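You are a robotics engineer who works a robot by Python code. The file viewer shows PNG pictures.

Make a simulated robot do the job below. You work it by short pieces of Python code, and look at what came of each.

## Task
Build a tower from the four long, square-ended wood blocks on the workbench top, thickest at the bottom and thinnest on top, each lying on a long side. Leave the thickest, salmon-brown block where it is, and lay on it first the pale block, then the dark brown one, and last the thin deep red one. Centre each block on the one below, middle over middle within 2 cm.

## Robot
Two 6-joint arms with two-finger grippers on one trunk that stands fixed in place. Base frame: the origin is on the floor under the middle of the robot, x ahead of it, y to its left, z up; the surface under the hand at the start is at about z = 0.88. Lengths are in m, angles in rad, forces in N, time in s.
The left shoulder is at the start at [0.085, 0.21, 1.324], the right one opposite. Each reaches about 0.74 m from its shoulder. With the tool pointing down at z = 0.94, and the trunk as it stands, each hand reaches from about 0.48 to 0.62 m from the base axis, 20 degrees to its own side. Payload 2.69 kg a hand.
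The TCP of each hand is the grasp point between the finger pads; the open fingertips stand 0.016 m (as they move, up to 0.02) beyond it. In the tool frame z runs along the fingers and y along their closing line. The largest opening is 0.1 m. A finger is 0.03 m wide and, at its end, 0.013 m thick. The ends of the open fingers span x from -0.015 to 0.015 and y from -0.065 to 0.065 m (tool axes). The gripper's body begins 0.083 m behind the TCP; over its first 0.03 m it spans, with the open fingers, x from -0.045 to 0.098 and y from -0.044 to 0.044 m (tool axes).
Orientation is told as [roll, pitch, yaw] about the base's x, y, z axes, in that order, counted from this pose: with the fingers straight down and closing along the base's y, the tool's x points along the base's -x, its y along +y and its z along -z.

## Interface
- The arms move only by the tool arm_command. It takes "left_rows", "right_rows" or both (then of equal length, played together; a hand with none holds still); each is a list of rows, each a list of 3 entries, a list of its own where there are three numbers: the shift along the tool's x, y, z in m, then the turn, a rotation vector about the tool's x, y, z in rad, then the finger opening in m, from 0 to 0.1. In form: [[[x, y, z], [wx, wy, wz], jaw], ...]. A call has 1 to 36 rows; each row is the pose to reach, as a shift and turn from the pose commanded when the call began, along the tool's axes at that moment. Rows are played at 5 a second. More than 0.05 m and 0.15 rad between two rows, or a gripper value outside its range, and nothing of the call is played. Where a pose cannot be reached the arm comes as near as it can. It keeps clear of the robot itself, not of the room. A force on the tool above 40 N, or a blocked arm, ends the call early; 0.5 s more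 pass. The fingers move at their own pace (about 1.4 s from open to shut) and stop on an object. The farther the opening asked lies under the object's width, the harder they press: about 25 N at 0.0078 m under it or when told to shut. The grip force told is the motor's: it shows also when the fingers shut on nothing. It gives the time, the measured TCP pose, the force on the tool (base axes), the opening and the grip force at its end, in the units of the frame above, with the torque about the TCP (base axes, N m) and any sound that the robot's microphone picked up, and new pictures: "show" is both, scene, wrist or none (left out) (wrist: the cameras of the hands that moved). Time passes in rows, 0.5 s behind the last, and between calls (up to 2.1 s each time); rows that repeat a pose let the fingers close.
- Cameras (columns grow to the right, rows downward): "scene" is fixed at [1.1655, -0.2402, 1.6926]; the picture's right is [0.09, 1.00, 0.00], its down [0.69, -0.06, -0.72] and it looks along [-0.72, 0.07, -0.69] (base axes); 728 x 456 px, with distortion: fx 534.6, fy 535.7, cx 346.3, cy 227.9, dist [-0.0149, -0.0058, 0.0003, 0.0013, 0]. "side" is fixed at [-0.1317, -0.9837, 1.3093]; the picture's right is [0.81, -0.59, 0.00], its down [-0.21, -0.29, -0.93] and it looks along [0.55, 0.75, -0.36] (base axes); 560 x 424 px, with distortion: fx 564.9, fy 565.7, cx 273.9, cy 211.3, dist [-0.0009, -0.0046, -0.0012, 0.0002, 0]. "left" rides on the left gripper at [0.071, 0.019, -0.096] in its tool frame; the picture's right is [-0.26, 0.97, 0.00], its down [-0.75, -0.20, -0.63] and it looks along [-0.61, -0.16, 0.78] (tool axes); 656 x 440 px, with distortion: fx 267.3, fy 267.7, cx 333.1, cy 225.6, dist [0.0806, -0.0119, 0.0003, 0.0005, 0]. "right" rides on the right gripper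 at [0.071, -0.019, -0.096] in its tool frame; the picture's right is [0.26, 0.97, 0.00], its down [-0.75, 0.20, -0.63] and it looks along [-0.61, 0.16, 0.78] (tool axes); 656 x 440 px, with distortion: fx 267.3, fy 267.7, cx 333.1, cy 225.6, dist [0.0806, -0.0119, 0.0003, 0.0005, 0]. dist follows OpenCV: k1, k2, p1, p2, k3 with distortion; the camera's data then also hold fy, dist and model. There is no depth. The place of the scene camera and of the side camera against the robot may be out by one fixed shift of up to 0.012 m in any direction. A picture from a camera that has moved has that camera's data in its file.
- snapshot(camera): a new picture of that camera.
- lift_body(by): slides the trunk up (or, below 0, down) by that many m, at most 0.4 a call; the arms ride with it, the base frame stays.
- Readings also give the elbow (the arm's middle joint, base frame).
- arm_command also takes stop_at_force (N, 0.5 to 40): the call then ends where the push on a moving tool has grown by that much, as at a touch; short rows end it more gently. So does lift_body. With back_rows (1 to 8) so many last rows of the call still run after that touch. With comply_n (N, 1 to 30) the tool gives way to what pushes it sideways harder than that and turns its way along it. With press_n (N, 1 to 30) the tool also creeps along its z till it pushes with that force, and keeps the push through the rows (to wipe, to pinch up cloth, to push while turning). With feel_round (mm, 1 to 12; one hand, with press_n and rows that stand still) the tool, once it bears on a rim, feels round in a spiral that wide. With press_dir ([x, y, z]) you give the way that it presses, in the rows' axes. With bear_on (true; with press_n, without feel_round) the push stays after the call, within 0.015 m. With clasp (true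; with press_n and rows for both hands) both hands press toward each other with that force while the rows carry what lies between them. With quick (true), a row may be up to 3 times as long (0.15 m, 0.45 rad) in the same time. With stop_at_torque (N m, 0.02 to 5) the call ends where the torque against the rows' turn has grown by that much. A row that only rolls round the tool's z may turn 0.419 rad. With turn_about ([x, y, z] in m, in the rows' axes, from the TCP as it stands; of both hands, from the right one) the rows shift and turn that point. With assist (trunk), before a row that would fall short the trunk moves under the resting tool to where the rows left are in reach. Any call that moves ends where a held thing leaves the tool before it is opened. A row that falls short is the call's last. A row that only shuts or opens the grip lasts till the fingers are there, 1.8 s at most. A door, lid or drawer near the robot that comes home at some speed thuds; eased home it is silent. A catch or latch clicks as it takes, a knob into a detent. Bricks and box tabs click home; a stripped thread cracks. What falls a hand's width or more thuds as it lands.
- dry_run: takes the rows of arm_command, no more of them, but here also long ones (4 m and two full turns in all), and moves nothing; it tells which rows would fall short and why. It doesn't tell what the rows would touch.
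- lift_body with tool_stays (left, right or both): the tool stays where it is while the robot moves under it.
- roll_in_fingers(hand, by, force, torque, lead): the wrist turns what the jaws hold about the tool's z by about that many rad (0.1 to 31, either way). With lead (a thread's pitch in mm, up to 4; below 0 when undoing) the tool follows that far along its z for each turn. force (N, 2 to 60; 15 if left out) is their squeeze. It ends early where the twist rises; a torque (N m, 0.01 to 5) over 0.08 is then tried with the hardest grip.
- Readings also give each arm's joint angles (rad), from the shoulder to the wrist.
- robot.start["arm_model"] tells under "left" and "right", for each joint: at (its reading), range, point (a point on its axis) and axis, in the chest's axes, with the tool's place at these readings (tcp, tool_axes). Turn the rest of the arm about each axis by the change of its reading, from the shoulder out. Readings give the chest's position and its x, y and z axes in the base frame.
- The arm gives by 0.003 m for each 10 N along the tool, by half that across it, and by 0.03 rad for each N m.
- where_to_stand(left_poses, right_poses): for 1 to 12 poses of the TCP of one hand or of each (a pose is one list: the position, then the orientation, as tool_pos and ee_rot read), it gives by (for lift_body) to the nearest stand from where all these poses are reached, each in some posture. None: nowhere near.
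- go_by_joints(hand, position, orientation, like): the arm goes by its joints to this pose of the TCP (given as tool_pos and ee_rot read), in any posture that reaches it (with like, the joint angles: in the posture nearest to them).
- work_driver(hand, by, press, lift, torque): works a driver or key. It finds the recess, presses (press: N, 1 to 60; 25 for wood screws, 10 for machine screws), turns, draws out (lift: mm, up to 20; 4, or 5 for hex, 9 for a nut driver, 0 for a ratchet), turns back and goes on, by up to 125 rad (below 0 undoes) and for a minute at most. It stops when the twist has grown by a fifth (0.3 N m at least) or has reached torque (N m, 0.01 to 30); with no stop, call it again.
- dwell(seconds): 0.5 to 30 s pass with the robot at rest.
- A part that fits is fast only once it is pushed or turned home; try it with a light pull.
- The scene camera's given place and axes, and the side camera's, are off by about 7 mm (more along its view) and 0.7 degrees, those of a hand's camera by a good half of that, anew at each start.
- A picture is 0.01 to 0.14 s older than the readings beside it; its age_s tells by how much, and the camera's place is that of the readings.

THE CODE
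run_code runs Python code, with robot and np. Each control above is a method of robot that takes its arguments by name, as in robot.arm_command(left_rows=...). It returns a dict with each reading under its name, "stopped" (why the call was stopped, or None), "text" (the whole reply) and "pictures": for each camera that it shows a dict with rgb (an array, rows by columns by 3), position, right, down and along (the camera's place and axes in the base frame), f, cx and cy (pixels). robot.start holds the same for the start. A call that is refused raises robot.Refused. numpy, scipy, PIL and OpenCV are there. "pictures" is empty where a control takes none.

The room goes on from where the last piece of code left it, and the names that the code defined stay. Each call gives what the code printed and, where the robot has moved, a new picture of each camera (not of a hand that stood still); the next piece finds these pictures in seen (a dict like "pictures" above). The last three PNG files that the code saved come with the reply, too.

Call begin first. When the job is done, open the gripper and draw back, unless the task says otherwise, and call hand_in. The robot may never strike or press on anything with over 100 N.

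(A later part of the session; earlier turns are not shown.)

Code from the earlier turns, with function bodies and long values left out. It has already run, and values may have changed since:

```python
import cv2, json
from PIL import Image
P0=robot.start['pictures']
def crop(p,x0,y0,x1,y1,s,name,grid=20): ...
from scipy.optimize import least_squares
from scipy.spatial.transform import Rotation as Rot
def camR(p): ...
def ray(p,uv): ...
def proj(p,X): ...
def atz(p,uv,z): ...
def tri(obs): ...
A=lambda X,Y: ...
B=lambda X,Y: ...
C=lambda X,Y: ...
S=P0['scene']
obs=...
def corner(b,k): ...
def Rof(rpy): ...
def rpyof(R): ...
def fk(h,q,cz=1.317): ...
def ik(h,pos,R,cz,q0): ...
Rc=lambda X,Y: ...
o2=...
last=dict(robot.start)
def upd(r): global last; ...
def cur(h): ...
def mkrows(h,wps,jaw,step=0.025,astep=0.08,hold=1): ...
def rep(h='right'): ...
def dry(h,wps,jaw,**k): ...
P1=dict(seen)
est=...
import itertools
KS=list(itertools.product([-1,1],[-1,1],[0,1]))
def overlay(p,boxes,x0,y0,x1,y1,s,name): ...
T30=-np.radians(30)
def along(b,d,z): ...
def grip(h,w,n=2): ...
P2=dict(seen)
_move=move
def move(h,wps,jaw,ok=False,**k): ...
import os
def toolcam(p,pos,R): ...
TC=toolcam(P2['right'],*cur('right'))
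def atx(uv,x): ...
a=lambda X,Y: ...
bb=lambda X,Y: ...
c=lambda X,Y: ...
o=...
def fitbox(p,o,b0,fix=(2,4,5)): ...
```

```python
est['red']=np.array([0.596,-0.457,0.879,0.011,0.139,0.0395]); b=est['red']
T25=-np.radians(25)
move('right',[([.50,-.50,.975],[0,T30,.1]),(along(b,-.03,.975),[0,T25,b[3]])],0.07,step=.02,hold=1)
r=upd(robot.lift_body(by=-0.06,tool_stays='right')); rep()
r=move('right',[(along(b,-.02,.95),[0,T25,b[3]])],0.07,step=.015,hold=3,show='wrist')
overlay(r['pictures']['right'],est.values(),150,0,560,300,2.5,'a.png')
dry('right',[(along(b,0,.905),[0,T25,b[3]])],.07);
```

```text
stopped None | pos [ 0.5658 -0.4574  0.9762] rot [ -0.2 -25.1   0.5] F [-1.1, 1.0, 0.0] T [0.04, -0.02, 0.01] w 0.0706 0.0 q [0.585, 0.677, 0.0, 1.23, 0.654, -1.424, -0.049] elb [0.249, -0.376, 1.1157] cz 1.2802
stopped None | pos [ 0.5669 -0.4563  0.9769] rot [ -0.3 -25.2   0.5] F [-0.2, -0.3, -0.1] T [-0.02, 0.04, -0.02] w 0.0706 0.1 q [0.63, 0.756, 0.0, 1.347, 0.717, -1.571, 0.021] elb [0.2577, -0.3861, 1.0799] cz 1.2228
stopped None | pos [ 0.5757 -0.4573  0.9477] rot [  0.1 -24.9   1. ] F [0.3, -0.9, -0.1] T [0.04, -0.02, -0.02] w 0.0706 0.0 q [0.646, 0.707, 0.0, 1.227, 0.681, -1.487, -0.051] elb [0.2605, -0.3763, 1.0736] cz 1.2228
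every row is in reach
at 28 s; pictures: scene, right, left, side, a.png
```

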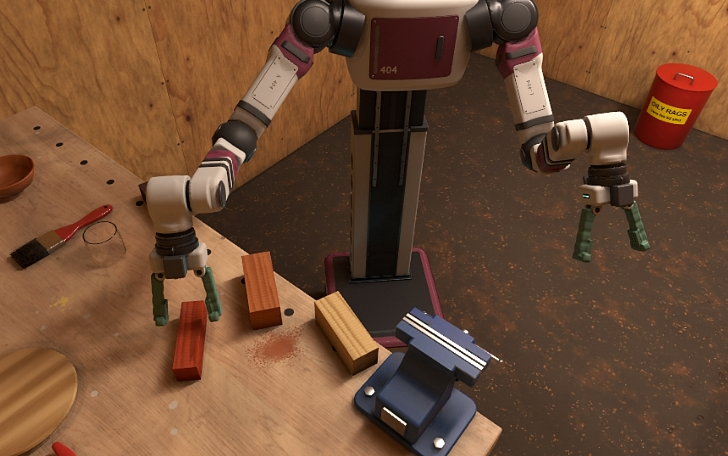

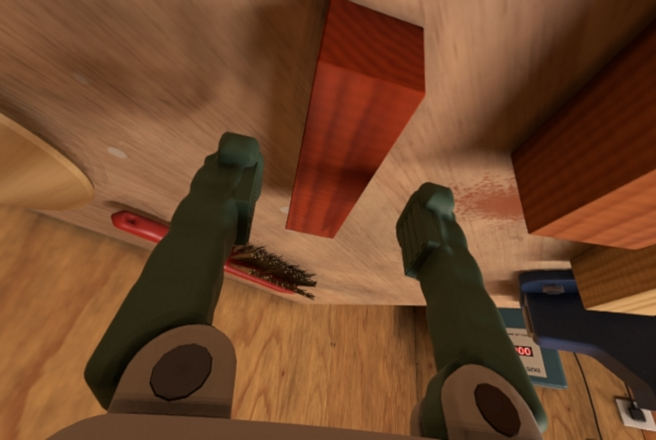

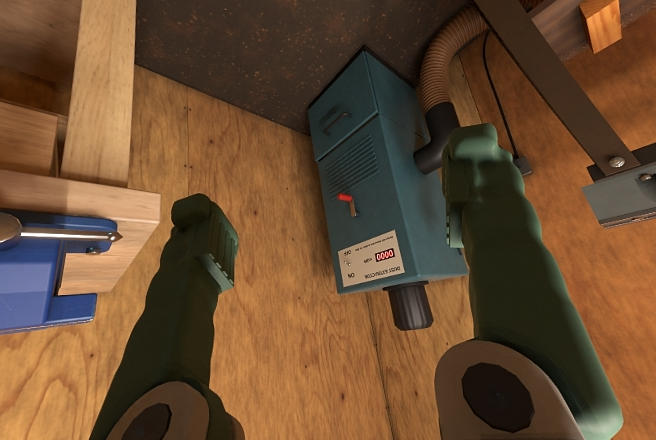

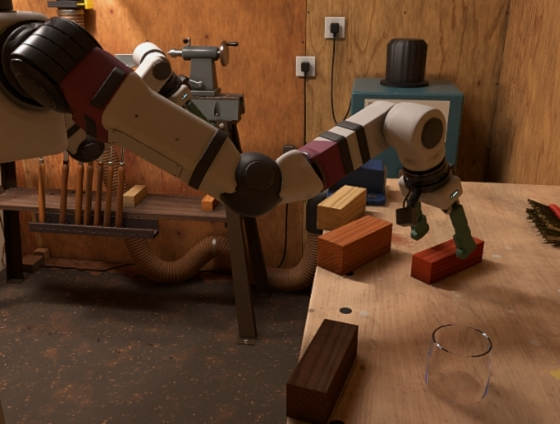

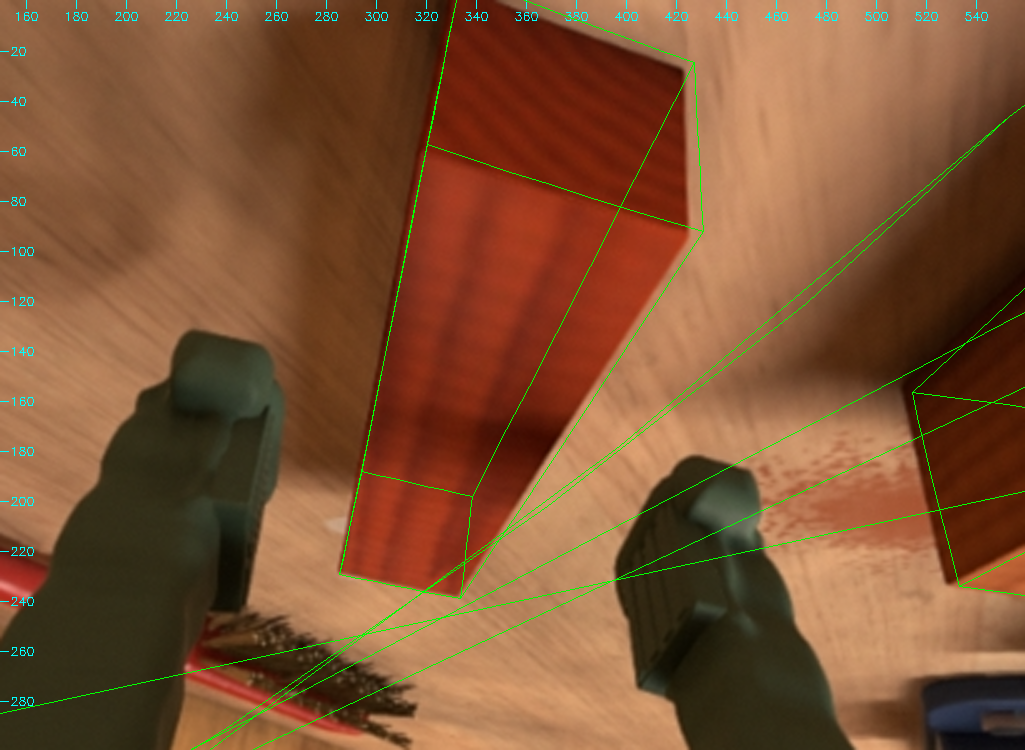

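```python
est['red']=np.array([0.597,-0.460,0.879,0.015,0.139,0.0395]); b=est['red']
move('right',[(along(b,0,.905),[0,T25,b[3]])],0.07,step=.01,hold=2,stop_at_force=6)
grip('right',0.0,3)
Gred=cur('right'); w0=robot.snapshot(camera='right')['pictures']['right']
move('right',[(Gred[0]+[0,0,.012],[0,T25,b[3]])],0.0,step=.004,hold=3)
r=upd(robot.dwell(seconds=2)); rep()
w1=robot.snapshot(camera='right')['pictures']['right']
Image.fromarray(np.hstack([w0['rgb'][:320,200:520],w1['rgb'][:320,200:520]])).resize((1280,640)).save('a.png')
```

```text
stopped None | pos [ 0.597  -0.4614  0.907 ] rot [  0.1 -25.    0.6] F [-0.6, -0.1, -0.6] T [0.01, 0.02, -0.02] w 0.0706 0.0 q [0.747, 0.63, 0.0, 0.902, 0.616, -1.299, -0.18] elb [0.2877, -0.3534, 1.0836] cz 1.2228
stopped None | pos [ 0.5967 -0.4612  0.9061] rot [  0.1 -25.    0.5] F [0.0, 0.8, 0.1] T [-0.01, 0.05, -0.02] w 0.0401 24.1 q [0.745, 0.63, 0.0, 0.906, 0.618, -1.302, -0.178] elb [0.2877, -0.3534, 1.0836] cz 1.2228
stopped None | pos [ 0.5967 -0.4618  0.9181] rot [  0.1 -24.9   1. ] F [0.6, -1.4, -1.6] T [-0.04, 0.04, -0.02] w 0.0401 23.7 q [0.75, 0.644, 0.0, 0.937, 0.628, -1.339, -0.173] elb [0.2874, -0.3552, 1.0848] cz 1.2228
stopped None | pos [ 0.5967 -0.4617  0.918 ] rot [  0.1 -24.9   1. ] F [0.1, -0.4, -0.4] T [-0.02, 0.04, 0.0] w 0.0401 23.9 q [0.75, 0.644, 0.0, 0.937, 0.628, -1.339, -0.173] elb [0.2874, -0.3552, 1.0848] cz 1.2228
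at 35 s; pictures: scene, right, side, a.png
```

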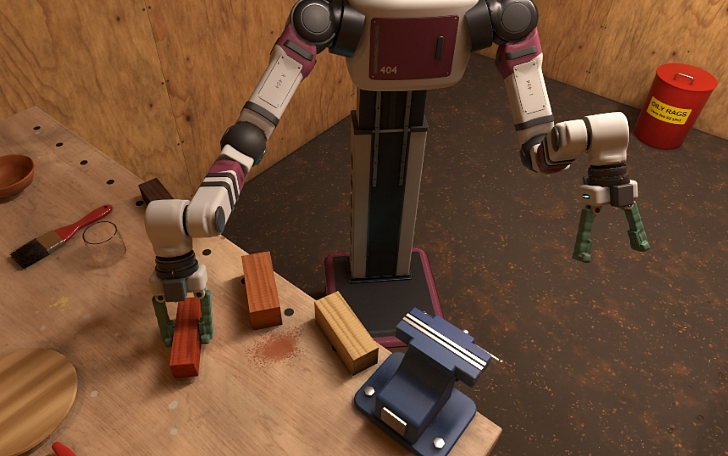

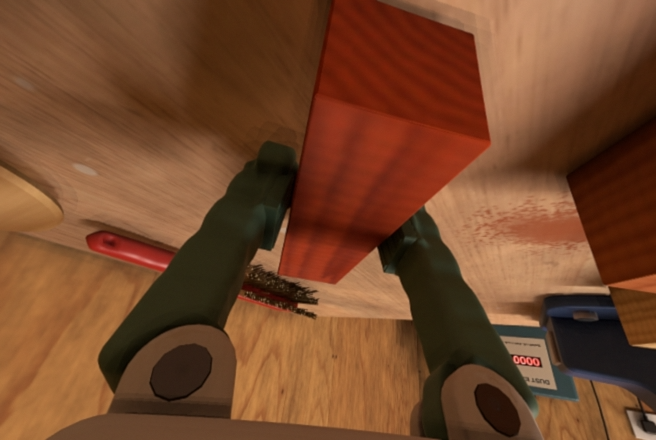

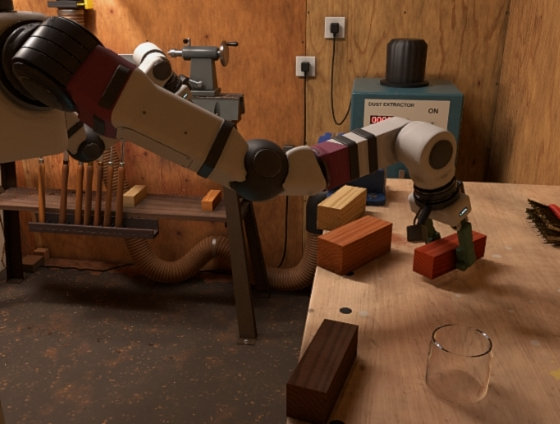

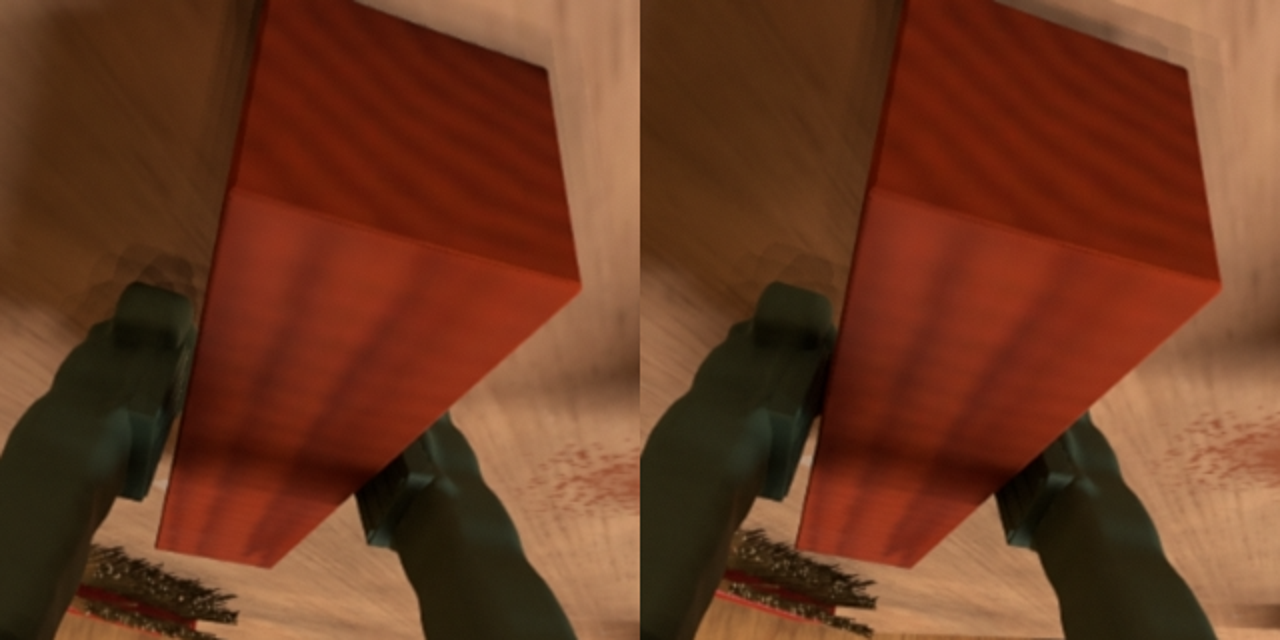

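```python
move('right',[([.50,-.51,.919],[0,T25,.05])],0.0,step=.008,hold=3)
w1=robot.snapshot(camera='right')['pictures']['right']
Image.fromarray(np.hstack([w0['rgb'][:320,200:520],w1['rgb'][:320,200:520]])).resize((1280,640)).save('a.png')
```

```text
stopped None | pos [ 0.5005 -0.5113  0.9186] rot [ -0.1 -24.8   2.9] F [-0.2, -0.2, -2.0] T [-0.01, 0.02, -0.01] w 0.0401 24.6 q [0.347, 0.904, 0.0, 1.417, 0.916, -1.374, -0.072] elb [0.1804, -0.4272, 1.0698] cz 1.2228
at 39 s; pictures: scene, right, side, a.png
```

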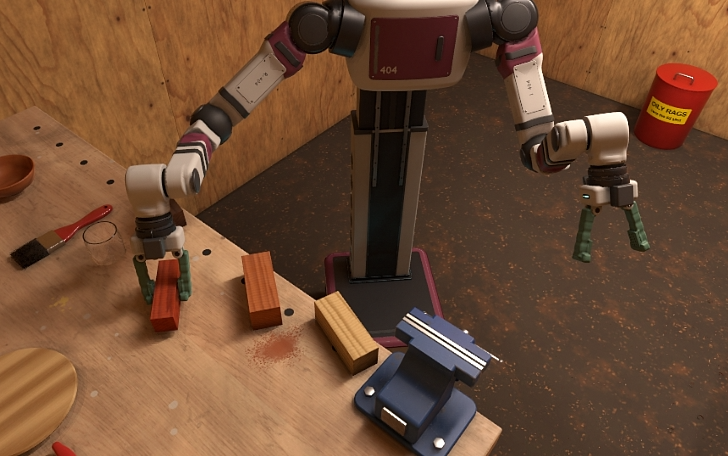

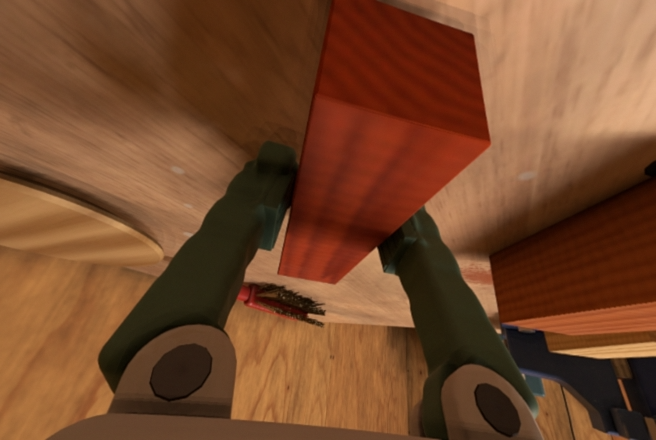

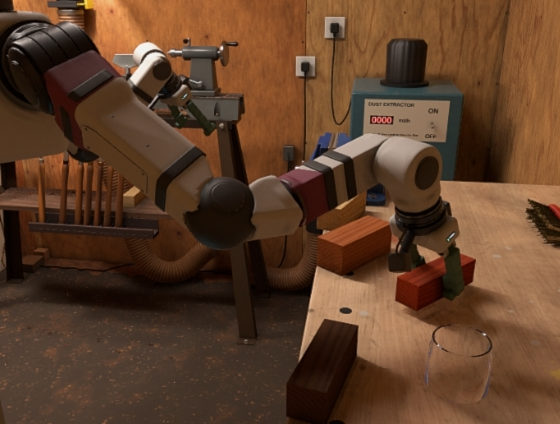

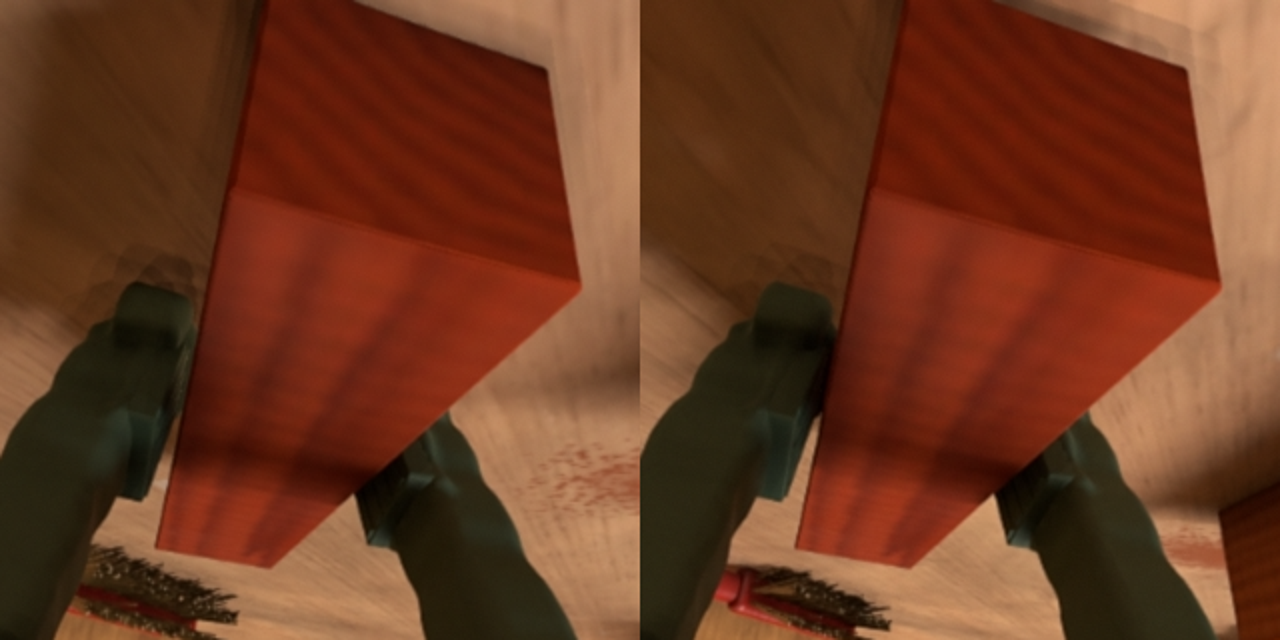

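```python
move('right',[([.50,-.51,.902],[0,T25,.05])],0.0,step=.0015,hold=2,stop_at_force=3,ok=True)
r=upd(robot.dwell(seconds=.6)); rep()
assert last['right_tool_pos'][2]<.909
p,R=cur('right'); est['red']=np.array([p[0],p[1],.879,last['right_ee_rot'][2],.139,.040])
grip('right',0.07,2)
move('right',[([.495,-.51,.96],[0,T25,.05]),([.48,-.49,1.03],[0,T25,.1])],0.07,step=.015,hold=1)
r=upd(robot.lift_body(by=0.06,tool_stays='right')); rep()
```

```text
stopped stopped in row 12 (right hand): the force on the tool changed by as much as was asked; the commanded pose now lies on the row's line, as far along as the tool got | pos [ 0.4994 -0.5088  0.9057] rot [  0.1 -25.2   3. ] F [-0.9, -0.1, -1.3] T [0.01, 0.03, 0.02] w 0.0401 24.8 q [0.332, 0.881, 0.0, 1.405, 0.899, -1.342, -0.084] elb [0.1818, -0.4274, 1.0637] cz 1.2227
stopped None | pos [ 0.4996 -0.5087  0.9058] rot [  0.1 -25.2   3. ] F [-0.6, -0.5, -2.5] T [0.01, 0.04, 0.01] w 0.0401 24.0 q [0.333, 0.881, 0.0, 1.405, 0.899, -1.342, -0.084] elb [0.1818, -0.4274, 1.0637] cz 1.2227
stopped None | pos [ 0.4997 -0.5088  0.9056] rot [  0.1 -25.2   3. ] F [0.7, 0.7, 0.1] T [0.04, -0.03, -0.03] w 0.07 0.0 q [0.335, 0.88, 0.0, 1.4, 0.897, -1.342, -0.087] elb [0.1818, -0.4274, 1.0637] cz 1.2228
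stopped None | pos [ 0.4814 -0.4891  1.0301] rot [ -0.1 -25.    5.4] F [0.2, 0.1, 0.2] T [0.04, 0.03, 0.03] w 0.07 0.0 q [0.323, 1.203, 0.0, 1.738, 1.201, -1.501, 0.161] elb [0.1578, -0.4765, 1.137] cz 1.2228
stopped None | pos [ 0.4812 -0.4894  1.0296] rot [ -0.1 -25.    5.6] F [-0.1, 0.5, 0.8] T [-0.01, -0.03, 0.02] w 0.07 0.1 q [0.265, 1.065, 0.0, 1.686, 1.065, -1.442, 0.087] elb [0.1561, -0.4605, 1.1541] cz 1.2806
at 47 s; pictures: scene, right, left, side
```

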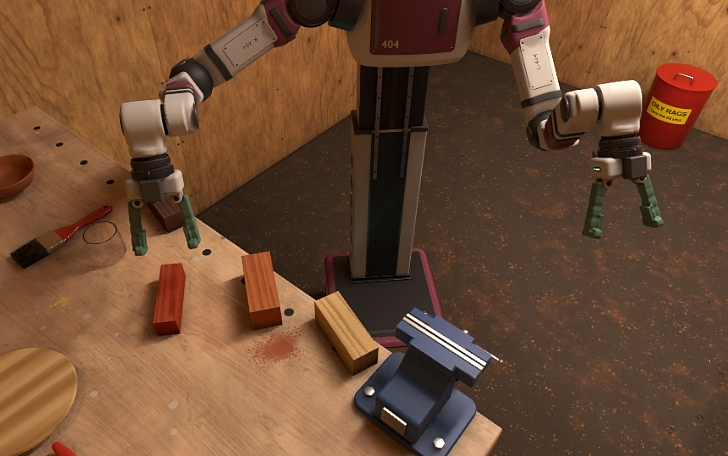

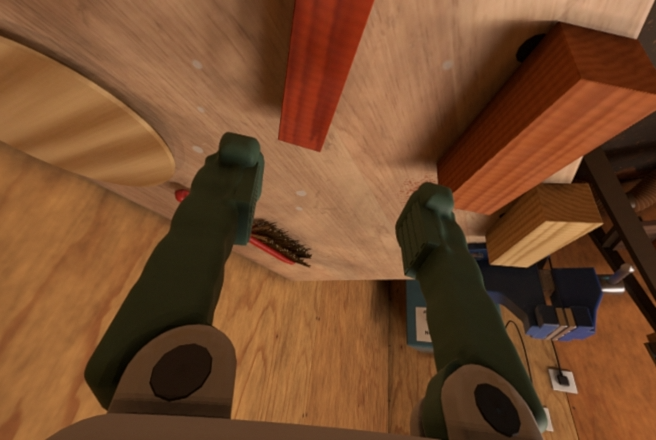

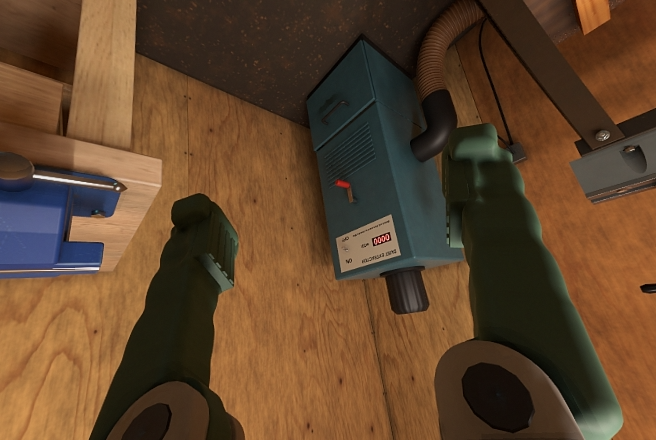

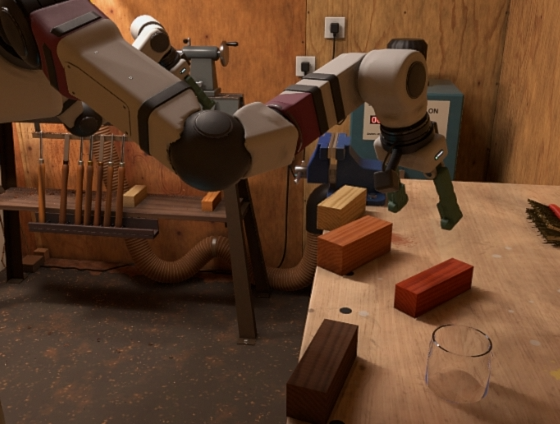

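```python
T20=-np.radians(20); b=est['pale']
wp=[([.52,-.30,1.03],[0,T20,.3]),(along(b,-.04,1.0),[0,T20,b[3]])]
r=dry('right',wp+[(along(b,0,.907),[0,T20,b[3]])],0.08)
assert 'every row' in r['text']
r=move('right',wp,0.08,step=.02,hold=3,show='wrist')
def overlay(p,boxes,x0,y0,x1,y1,s,name):
    crop(p,x0,y0,x1,y1,s,name); im=np.array(Image.open(name))
    for b in boxes:
        for k1,k2 in itertools.combinations(KS,2):
            if sum(a!=c for a,c in zip(k1,k2))==1:
                X=np.linspace(corner(b,k1),corner(b,k2),24); d=X-p['position']
                X=X[(d@p['along'])/np.linalg.norm(d,axis=1)>.55]
                if len(X)<2: continue
                uv=((proj(p,X)-[x0,y0]+.5)*s).astype(np.int32)
                cv2.polylines(im,[uv],False,(0,255,0),1)
    Image.fromarray(im).save(name)
overlay(r['pictures']['right'],est.values(),50,0,560,300,2.2,'a.png')
```

```text
every row is in reach
stopped None | pos [ 0.5731 -0.1992  1.0004] rot [ -0.2 -20.2  25.2] F [0.5, 0.6, 0.1] T [-0.02, 0.02, -0.04] w 0.0799 0.1 q [0.719, 0.113, 0.0, 1.503, 0.264, -1.838, -0.175] elb [0.2896, -0.2142, 1.0833] cz 1.2806
at 51 s; pictures: scene, right, side, a.png
```

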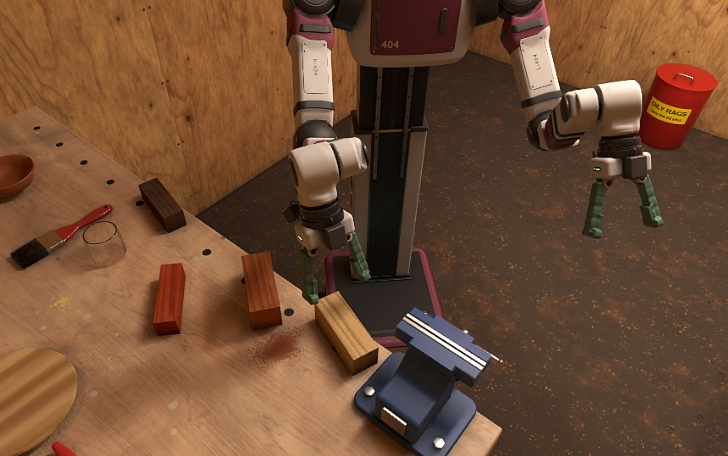

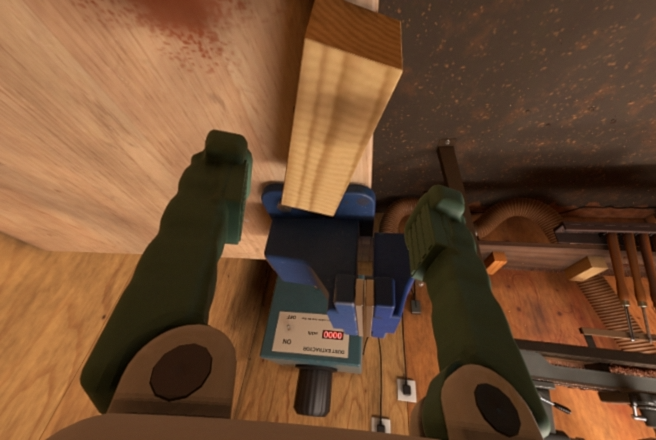

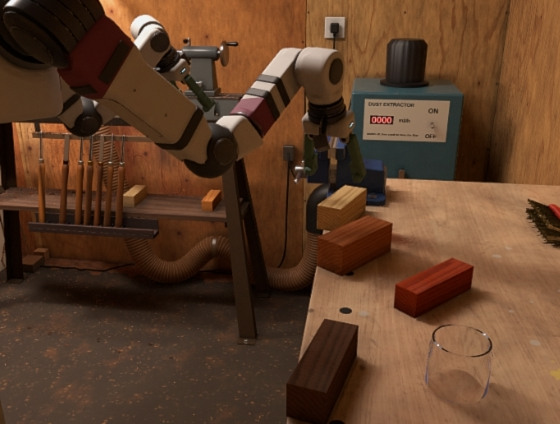

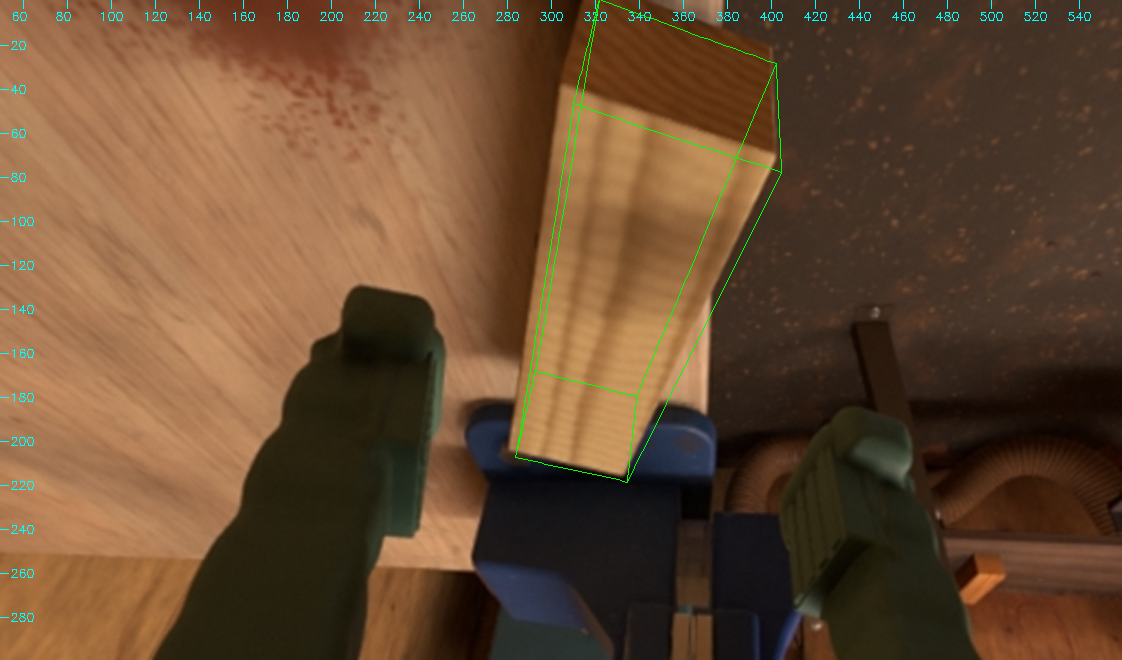

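```python
P3=r['pictures']['right']
g=lambda X,Y:(50+X/2.2-.5,Y/2.2-.5); h4=lambda X,Y:(240+X/4-.5,Y/4-.5)
OB=[(P0['right'],'sal',o2['sal']),(P0['right'],'pale',o2['pale']),
(P1['right'],'sal',[((1,-1,1),h4(440,560)),((1,1,1),h4(656,612))]),
(P1['right'],'pale',[((-1,-1,0),h4(879,506)),((-1,1,0),h4(1086,504)),((-1,-1,1),h4(895,649)),((-1,1,1),h4(1119,654))]),
(P3,'pale',[((-1,-1,1),g(560,85)),((-1,1,1),g(777,155)),((1,-1,1),g(509,451)),((1,1,1),g(625,474)),((-1,1,0),g(772,48))])]
def adj(p,c):
    q=dict(p); M=camR(p); q['position']=p['position']+M.T@c[:3]
    M2=Rot.from_rotvec(c[3:]).as_matrix()@M; q['right'],q['down'],q['along']=M2; return q
def res(x):
    bs={'sal':x[0:6],'pale':x[6:12]}; c=x[12:]
    out=[proj(adj(p,c),corner(bs[n],k))[0]-uv for p,n,o in OB for k,uv in o]
    q=adj(TC,c); ys=[]
    for uv in [a(357,410),a(620,475),bb(248,298),bb(935,462)]:
        d=ray(q,uv); ys.append((q['position']+d*(.012-q['position'][0])/d[0])[1])
    return np.r_[np.concatenate(out),c[:3]/.003,c[3:]/.006,(x[2]-x[8])*1e4,np.mean(ys)/.0005]
rr=least_squares(res,np.r_[est['sal'],est['pale'],np.zeros(6)])
print(rr.x[:6],rr.x[6:12],rr.x[12:],np.sqrt(np.mean(rr.fun**2)))
CAM=rr.x[12:]
```

```text
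[ 0.502  -0.3352  0.8801  0.1506  0.1387  0.0531] [ 0.6097 -0.1866  0.8801  0.4324  0.1379  0.049 ] [-0.0001  0.001   0.0012 -0.0022  0.005  -0.002 ] 0.3287004316737449
at 51 s; pictures: none, as the robot has not moved
```

```python
est['sal']=rr.x[:6].copy(); est['pale']=rr.x[6:12].copy(); b=est['pale']
move('right',[(along(b,-.018,.955),[0,T20,b[3]])],0.08,step=.015,hold=2)
move('right',[(along(b,0,.907),[0,T20,b[3]])],0.08,step=.01,hold=2,stop_at_force=6)
print(along(b,0,.907))
```

```text
stopped None | pos [ 0.593  -0.1931  0.9567] rot [  0.1 -19.9  24.8] F [-0.6, -0.1, -0.1] T [0.02, -0.03, 0.02] w 0.0799 0.1 q [0.742, 0.089, 0.0, 1.265, 0.23, -1.63, -0.209] elb [0.2912, -0.2079, 1.0879] cz 1.2806
stopped None | pos [ 0.611  -0.1862  0.908 ] rot [ -0.1 -20.   24.7] F [0.1, -0.1, 0.0] T [-0.02, -0.01, 0.01] w 0.0799 0.0 q [0.794, 0.07, 0.0, 0.96, 0.222, -1.379, -0.25] elb [0.3058, -0.2007, 1.0972] cz 1.2806
[np.float64(0.6096778314082656), np.float64(-0.1866315091162165), 0.907]
at 55 s; pictures: scene, right, side
```

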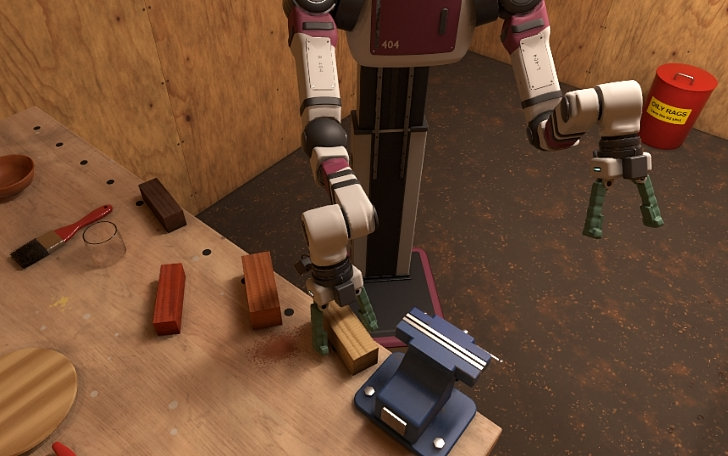

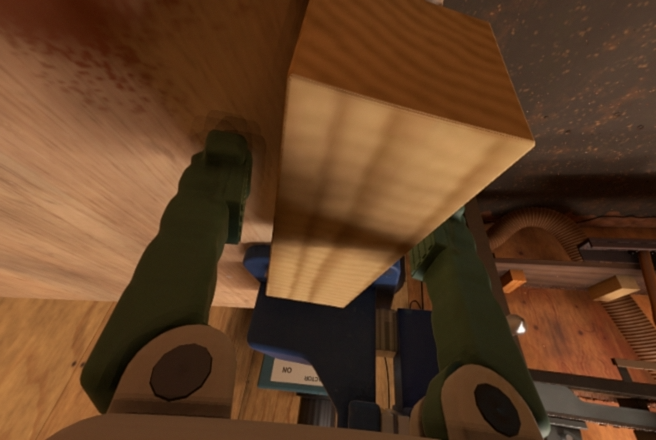

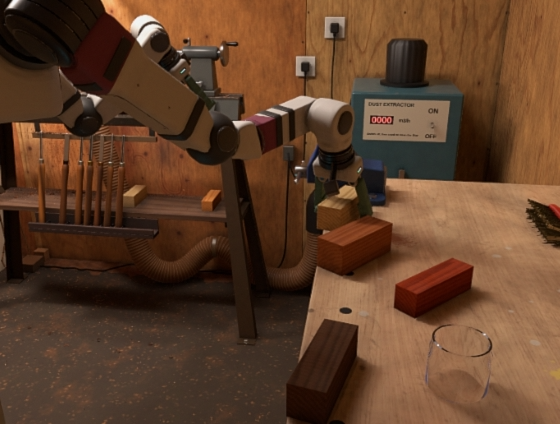

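```python
grip('right',0.0,3)
G=cur('right'); w0=robot.snapshot(camera='right')['pictures']['right']
move('right',[(G[0]+[0,-.003,.012],[0,T20,b[3]])],0.0,step=.004,hold=2)
move('right',[([.614,-.222,.922],[0,T20,b[3]-.05])],0.0,step=.006,hold=3)
def cmp():
    w1=robot.snapshot(camera='right')['pictures']['right']
    Image.fromarray(np.hstack([w0['rgb'][:340,200:560],w1['rgb'][:340,200:560]])).resize((1260,595)).save('a.png')
cmp()
```

```text
stopped None | pos [ 0.6107 -0.1868  0.9068] rot [ -0.1 -19.9  24.8] F [-1.0, -0.3, 0.9] T [0.05, -0.13, 0.0] w 0.0499 24.2 q [0.798, 0.072, 0.0, 0.951, 0.223, -1.375, -0.25] elb [0.3058, -0.2007, 1.0972] cz 1.2806
stopped None | pos [ 0.6107 -0.1891  0.9193] rot [  0.1 -19.9  24.7] F [-0.2, -0.9, -2.5] T [-0.01, 0.02, 0.01] w 0.0499 24.2 q [0.792, 0.08, 0.0, 1.012, 0.23, -1.429, -0.243] elb [0.3045, -0.2032, 1.0982] cz 1.2804
stopped None | pos [ 0.6142 -0.2208  0.9219] rot [  0.1 -20.1  21.8] F [-0.3, 0.7, -1.6] T [0.0, 0.01, 0.0] w 0.0499 24.2 q [0.791, 0.145, 0.0, 1.004, 0.274, -1.422, -0.23] elb [0.3024, -0.2222, 1.098] cz 1.2804
at 60 s; pictures: scene, right, side, a.png
```

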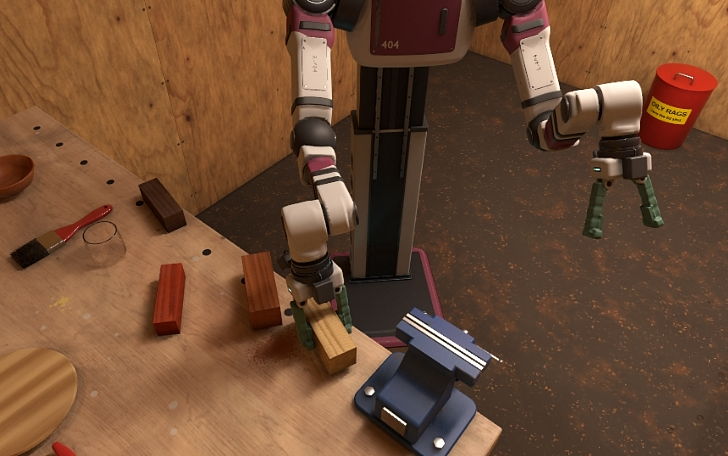

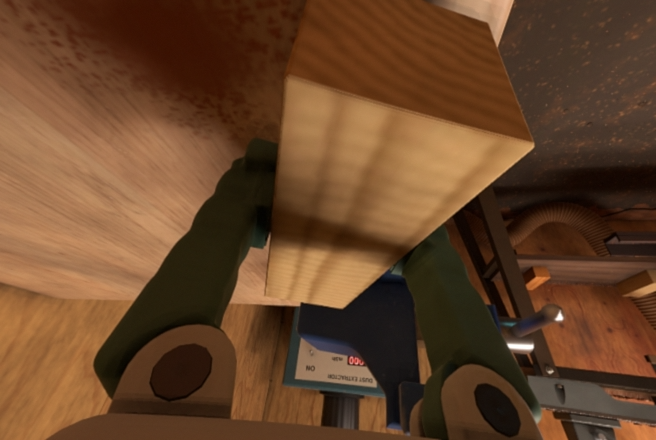

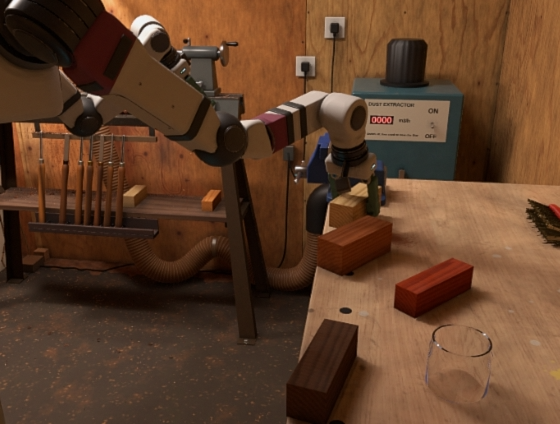

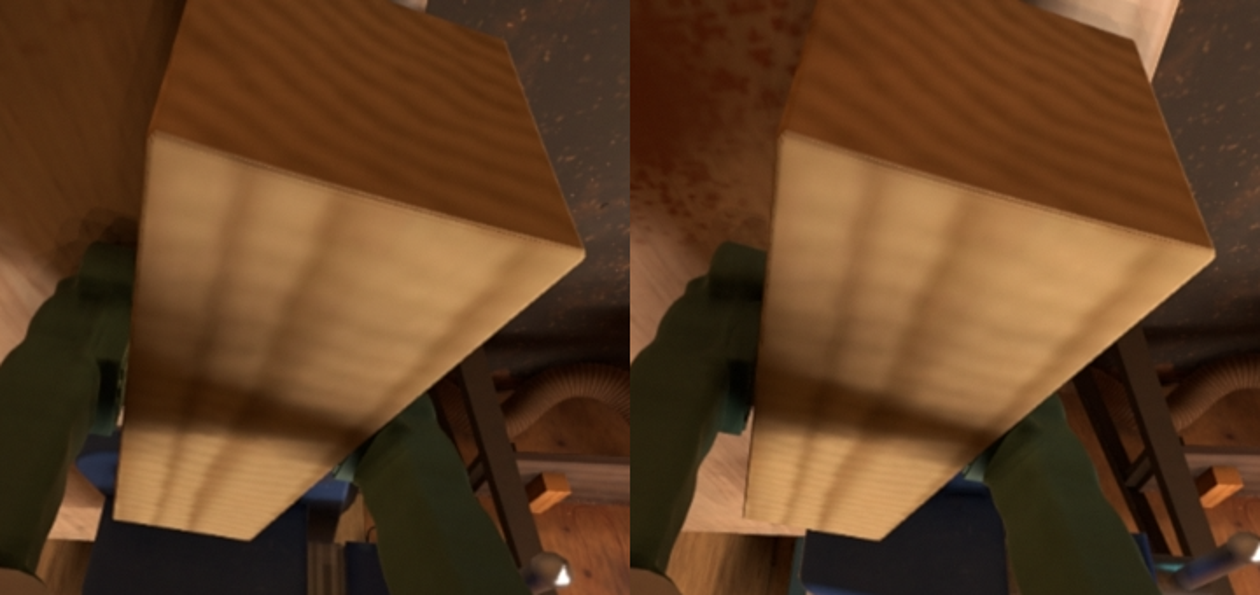

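```python
s=est['sal']
move('right',[([.614,-.225,.98],[0,T20,b[3]-.07]),([.585,-.31,.98],[0,T20,s[3]+.03])],0.0,step=.008,astep=.03,hold=0)
move('right',[(along(s,0.001,.975),[0,T20,s[3]])],0.0,step=.008,astep=.03,hold=3)
print(along(s,0.001,.975),np.degrees(s[3]))
cmp()
def views():
    crop(robot.snapshot(camera='scene')['pictures']['scene'],190,170,340,345,5,'b.png')
    crop(robot.snapshot(camera='side')['pictures']['side'],280,130,440,295,5.5,'c.png')
views()
```

```text
stopped None | pos [ 0.5881 -0.3123  0.979 ] rot [  0.3 -19.8  10.4] F [-0.7, -0.2, -3.0] T [0.01, 0.03, 0.02] w 0.0499 24.5 q [0.689, 0.361, 0.0, 1.344, 0.407, -1.67, -0.044] elb [0.2879, -0.2881, 1.0928] cz 1.2804
stopped None | pos [ 0.5011 -0.3356  0.9755] rot [  0.1 -20.1   8.8] F [0.5, -0.3, -2.0] T [-0.04, 0.01, -0.03] w 0.0499 24.0 q [0.393, 0.461, 0.0, 1.82, 0.511, -1.815, 0.093] elb [0.2125, -0.3327, 1.0554] cz 1.2804
[np.float64(0.502989169928719), np.float64(-0.3350154041758256), 0.975] 8.627796915251357
at 68 s; pictures: scene, right, side, a.png, b.png, c.png
```

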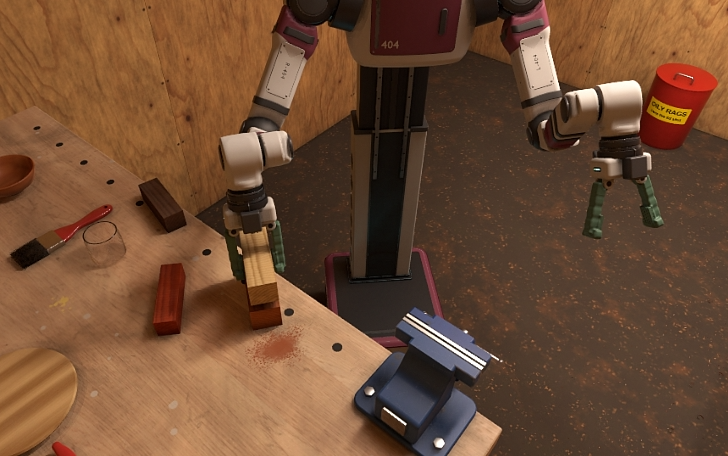

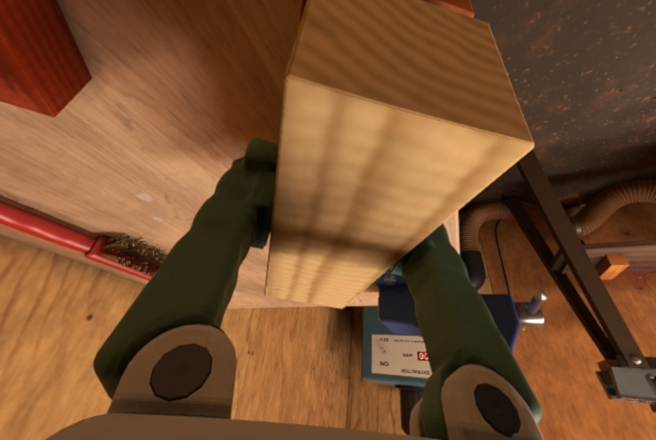

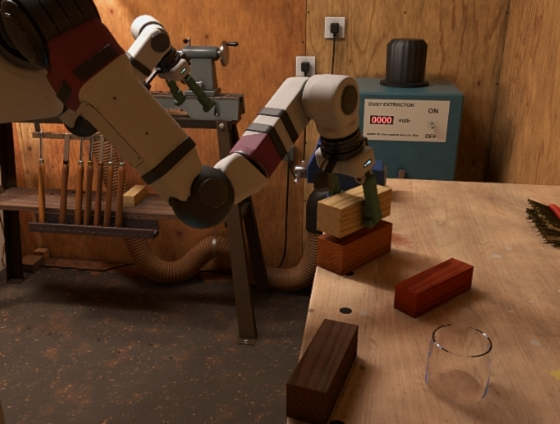

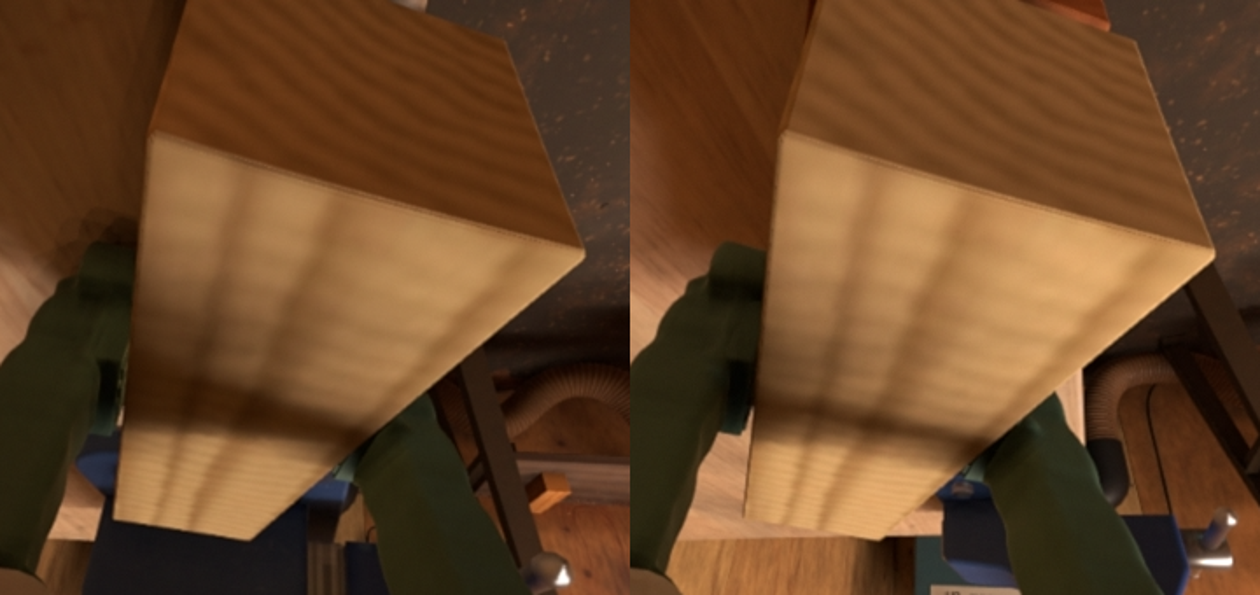

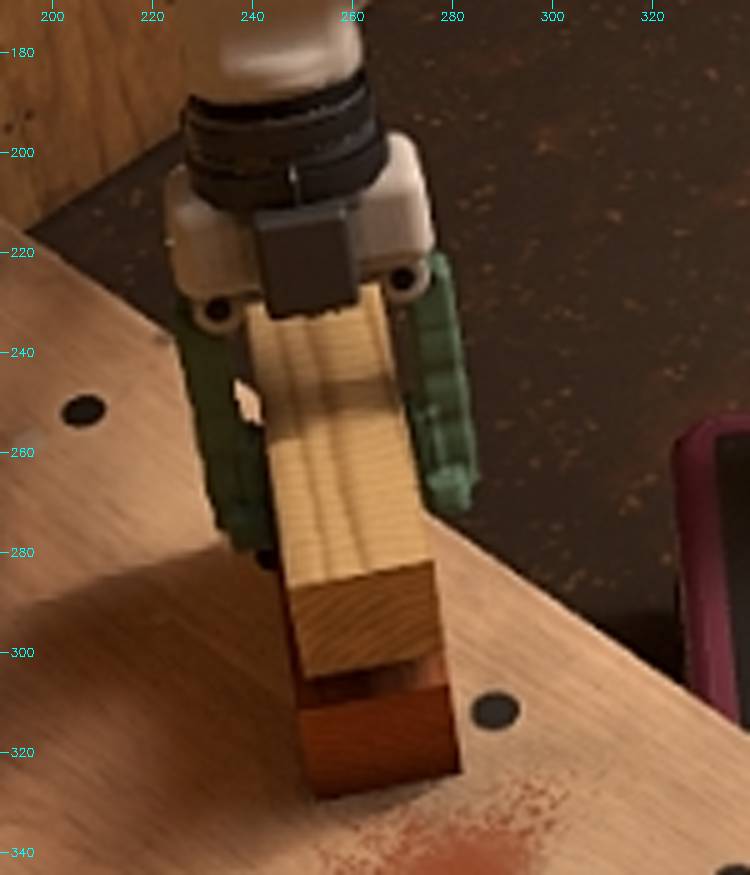

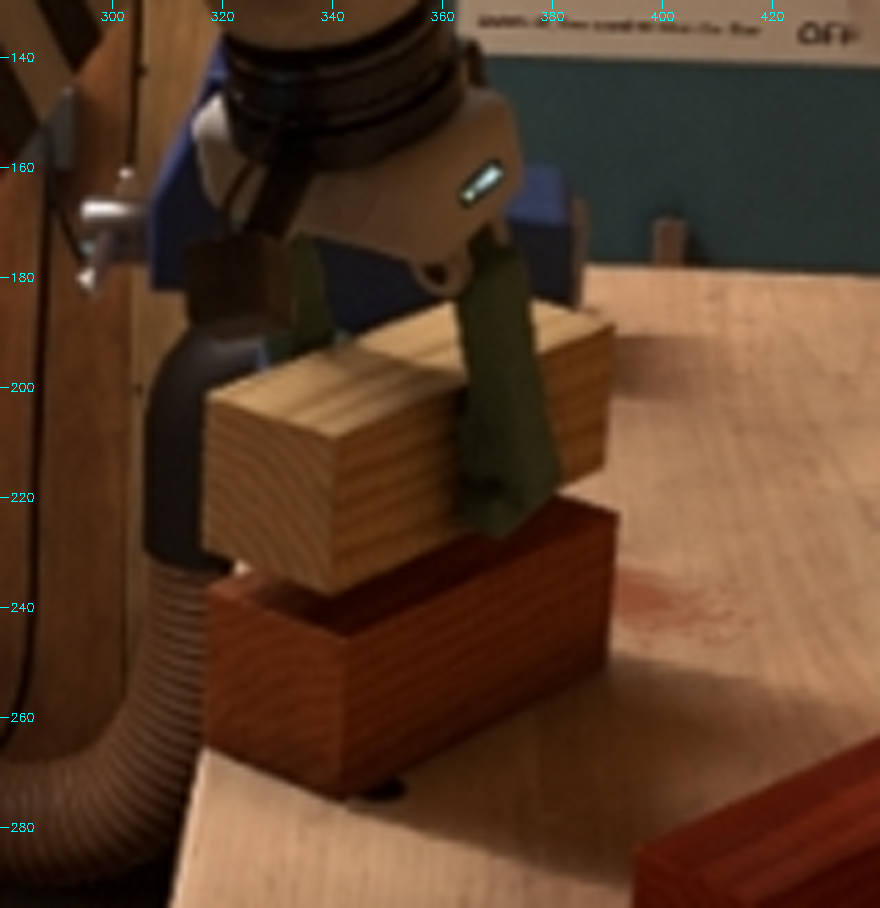

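```python
move('right',[(along(s,0.002,.967),[0,T20,s[3]])],0.0,step=.003,hold=2)
move('right',[(along(s,0.002,.956),[0,T20,s[3]])],0.0,step=.001,hold=2,stop_at_force=4,ok=True)
r=upd(robot.dwell(seconds=.6)); rep()
views()
```

```text
stopped None | pos [ 0.5029 -0.3345  0.9672] rot [ -0.3 -20.2   8.6] F [0.7, 0.2, -2.4] T [-0.03, 0.0, 0.0] w 0.0499 24.4 q [0.391, 0.436, 0.0, 1.789, 0.476, -1.784, 0.073] elb [0.2143, -0.3221, 1.0534] cz 1.2804
stopped stopped in row 8 (right hand): the force on the tool changed by as much as was asked; the commanded pose now lies on the row's line, as far along as the tool got | pos [ 0.5029 -0.3335  0.9619] rot [ -0.3 -20.1   8.6] F [-0.2, -0.1, -1.1] T [0.02, 0.02, 0.01] w 0.0499 24.2 q [0.387, 0.429, 0.0, 1.775, 0.469, -1.772, 0.065] elb [0.2102, -0.3213, 1.0509] cz 1.2803
stopped None | pos [ 0.5029 -0.3334  0.9619] rot [ -0.3 -20.2   8.6] F [-0.5, -0.5, -2.7] T [0.02, 0.04, 0.02] w 0.0499 24.5 q [0.387, 0.429, 0.0, 1.775, 0.468, -1.772, 0.065] elb [0.2097, -0.3205, 1.0501] cz 1.2804
at 72 s; pictures: scene, right, side, b.png, c.png
```

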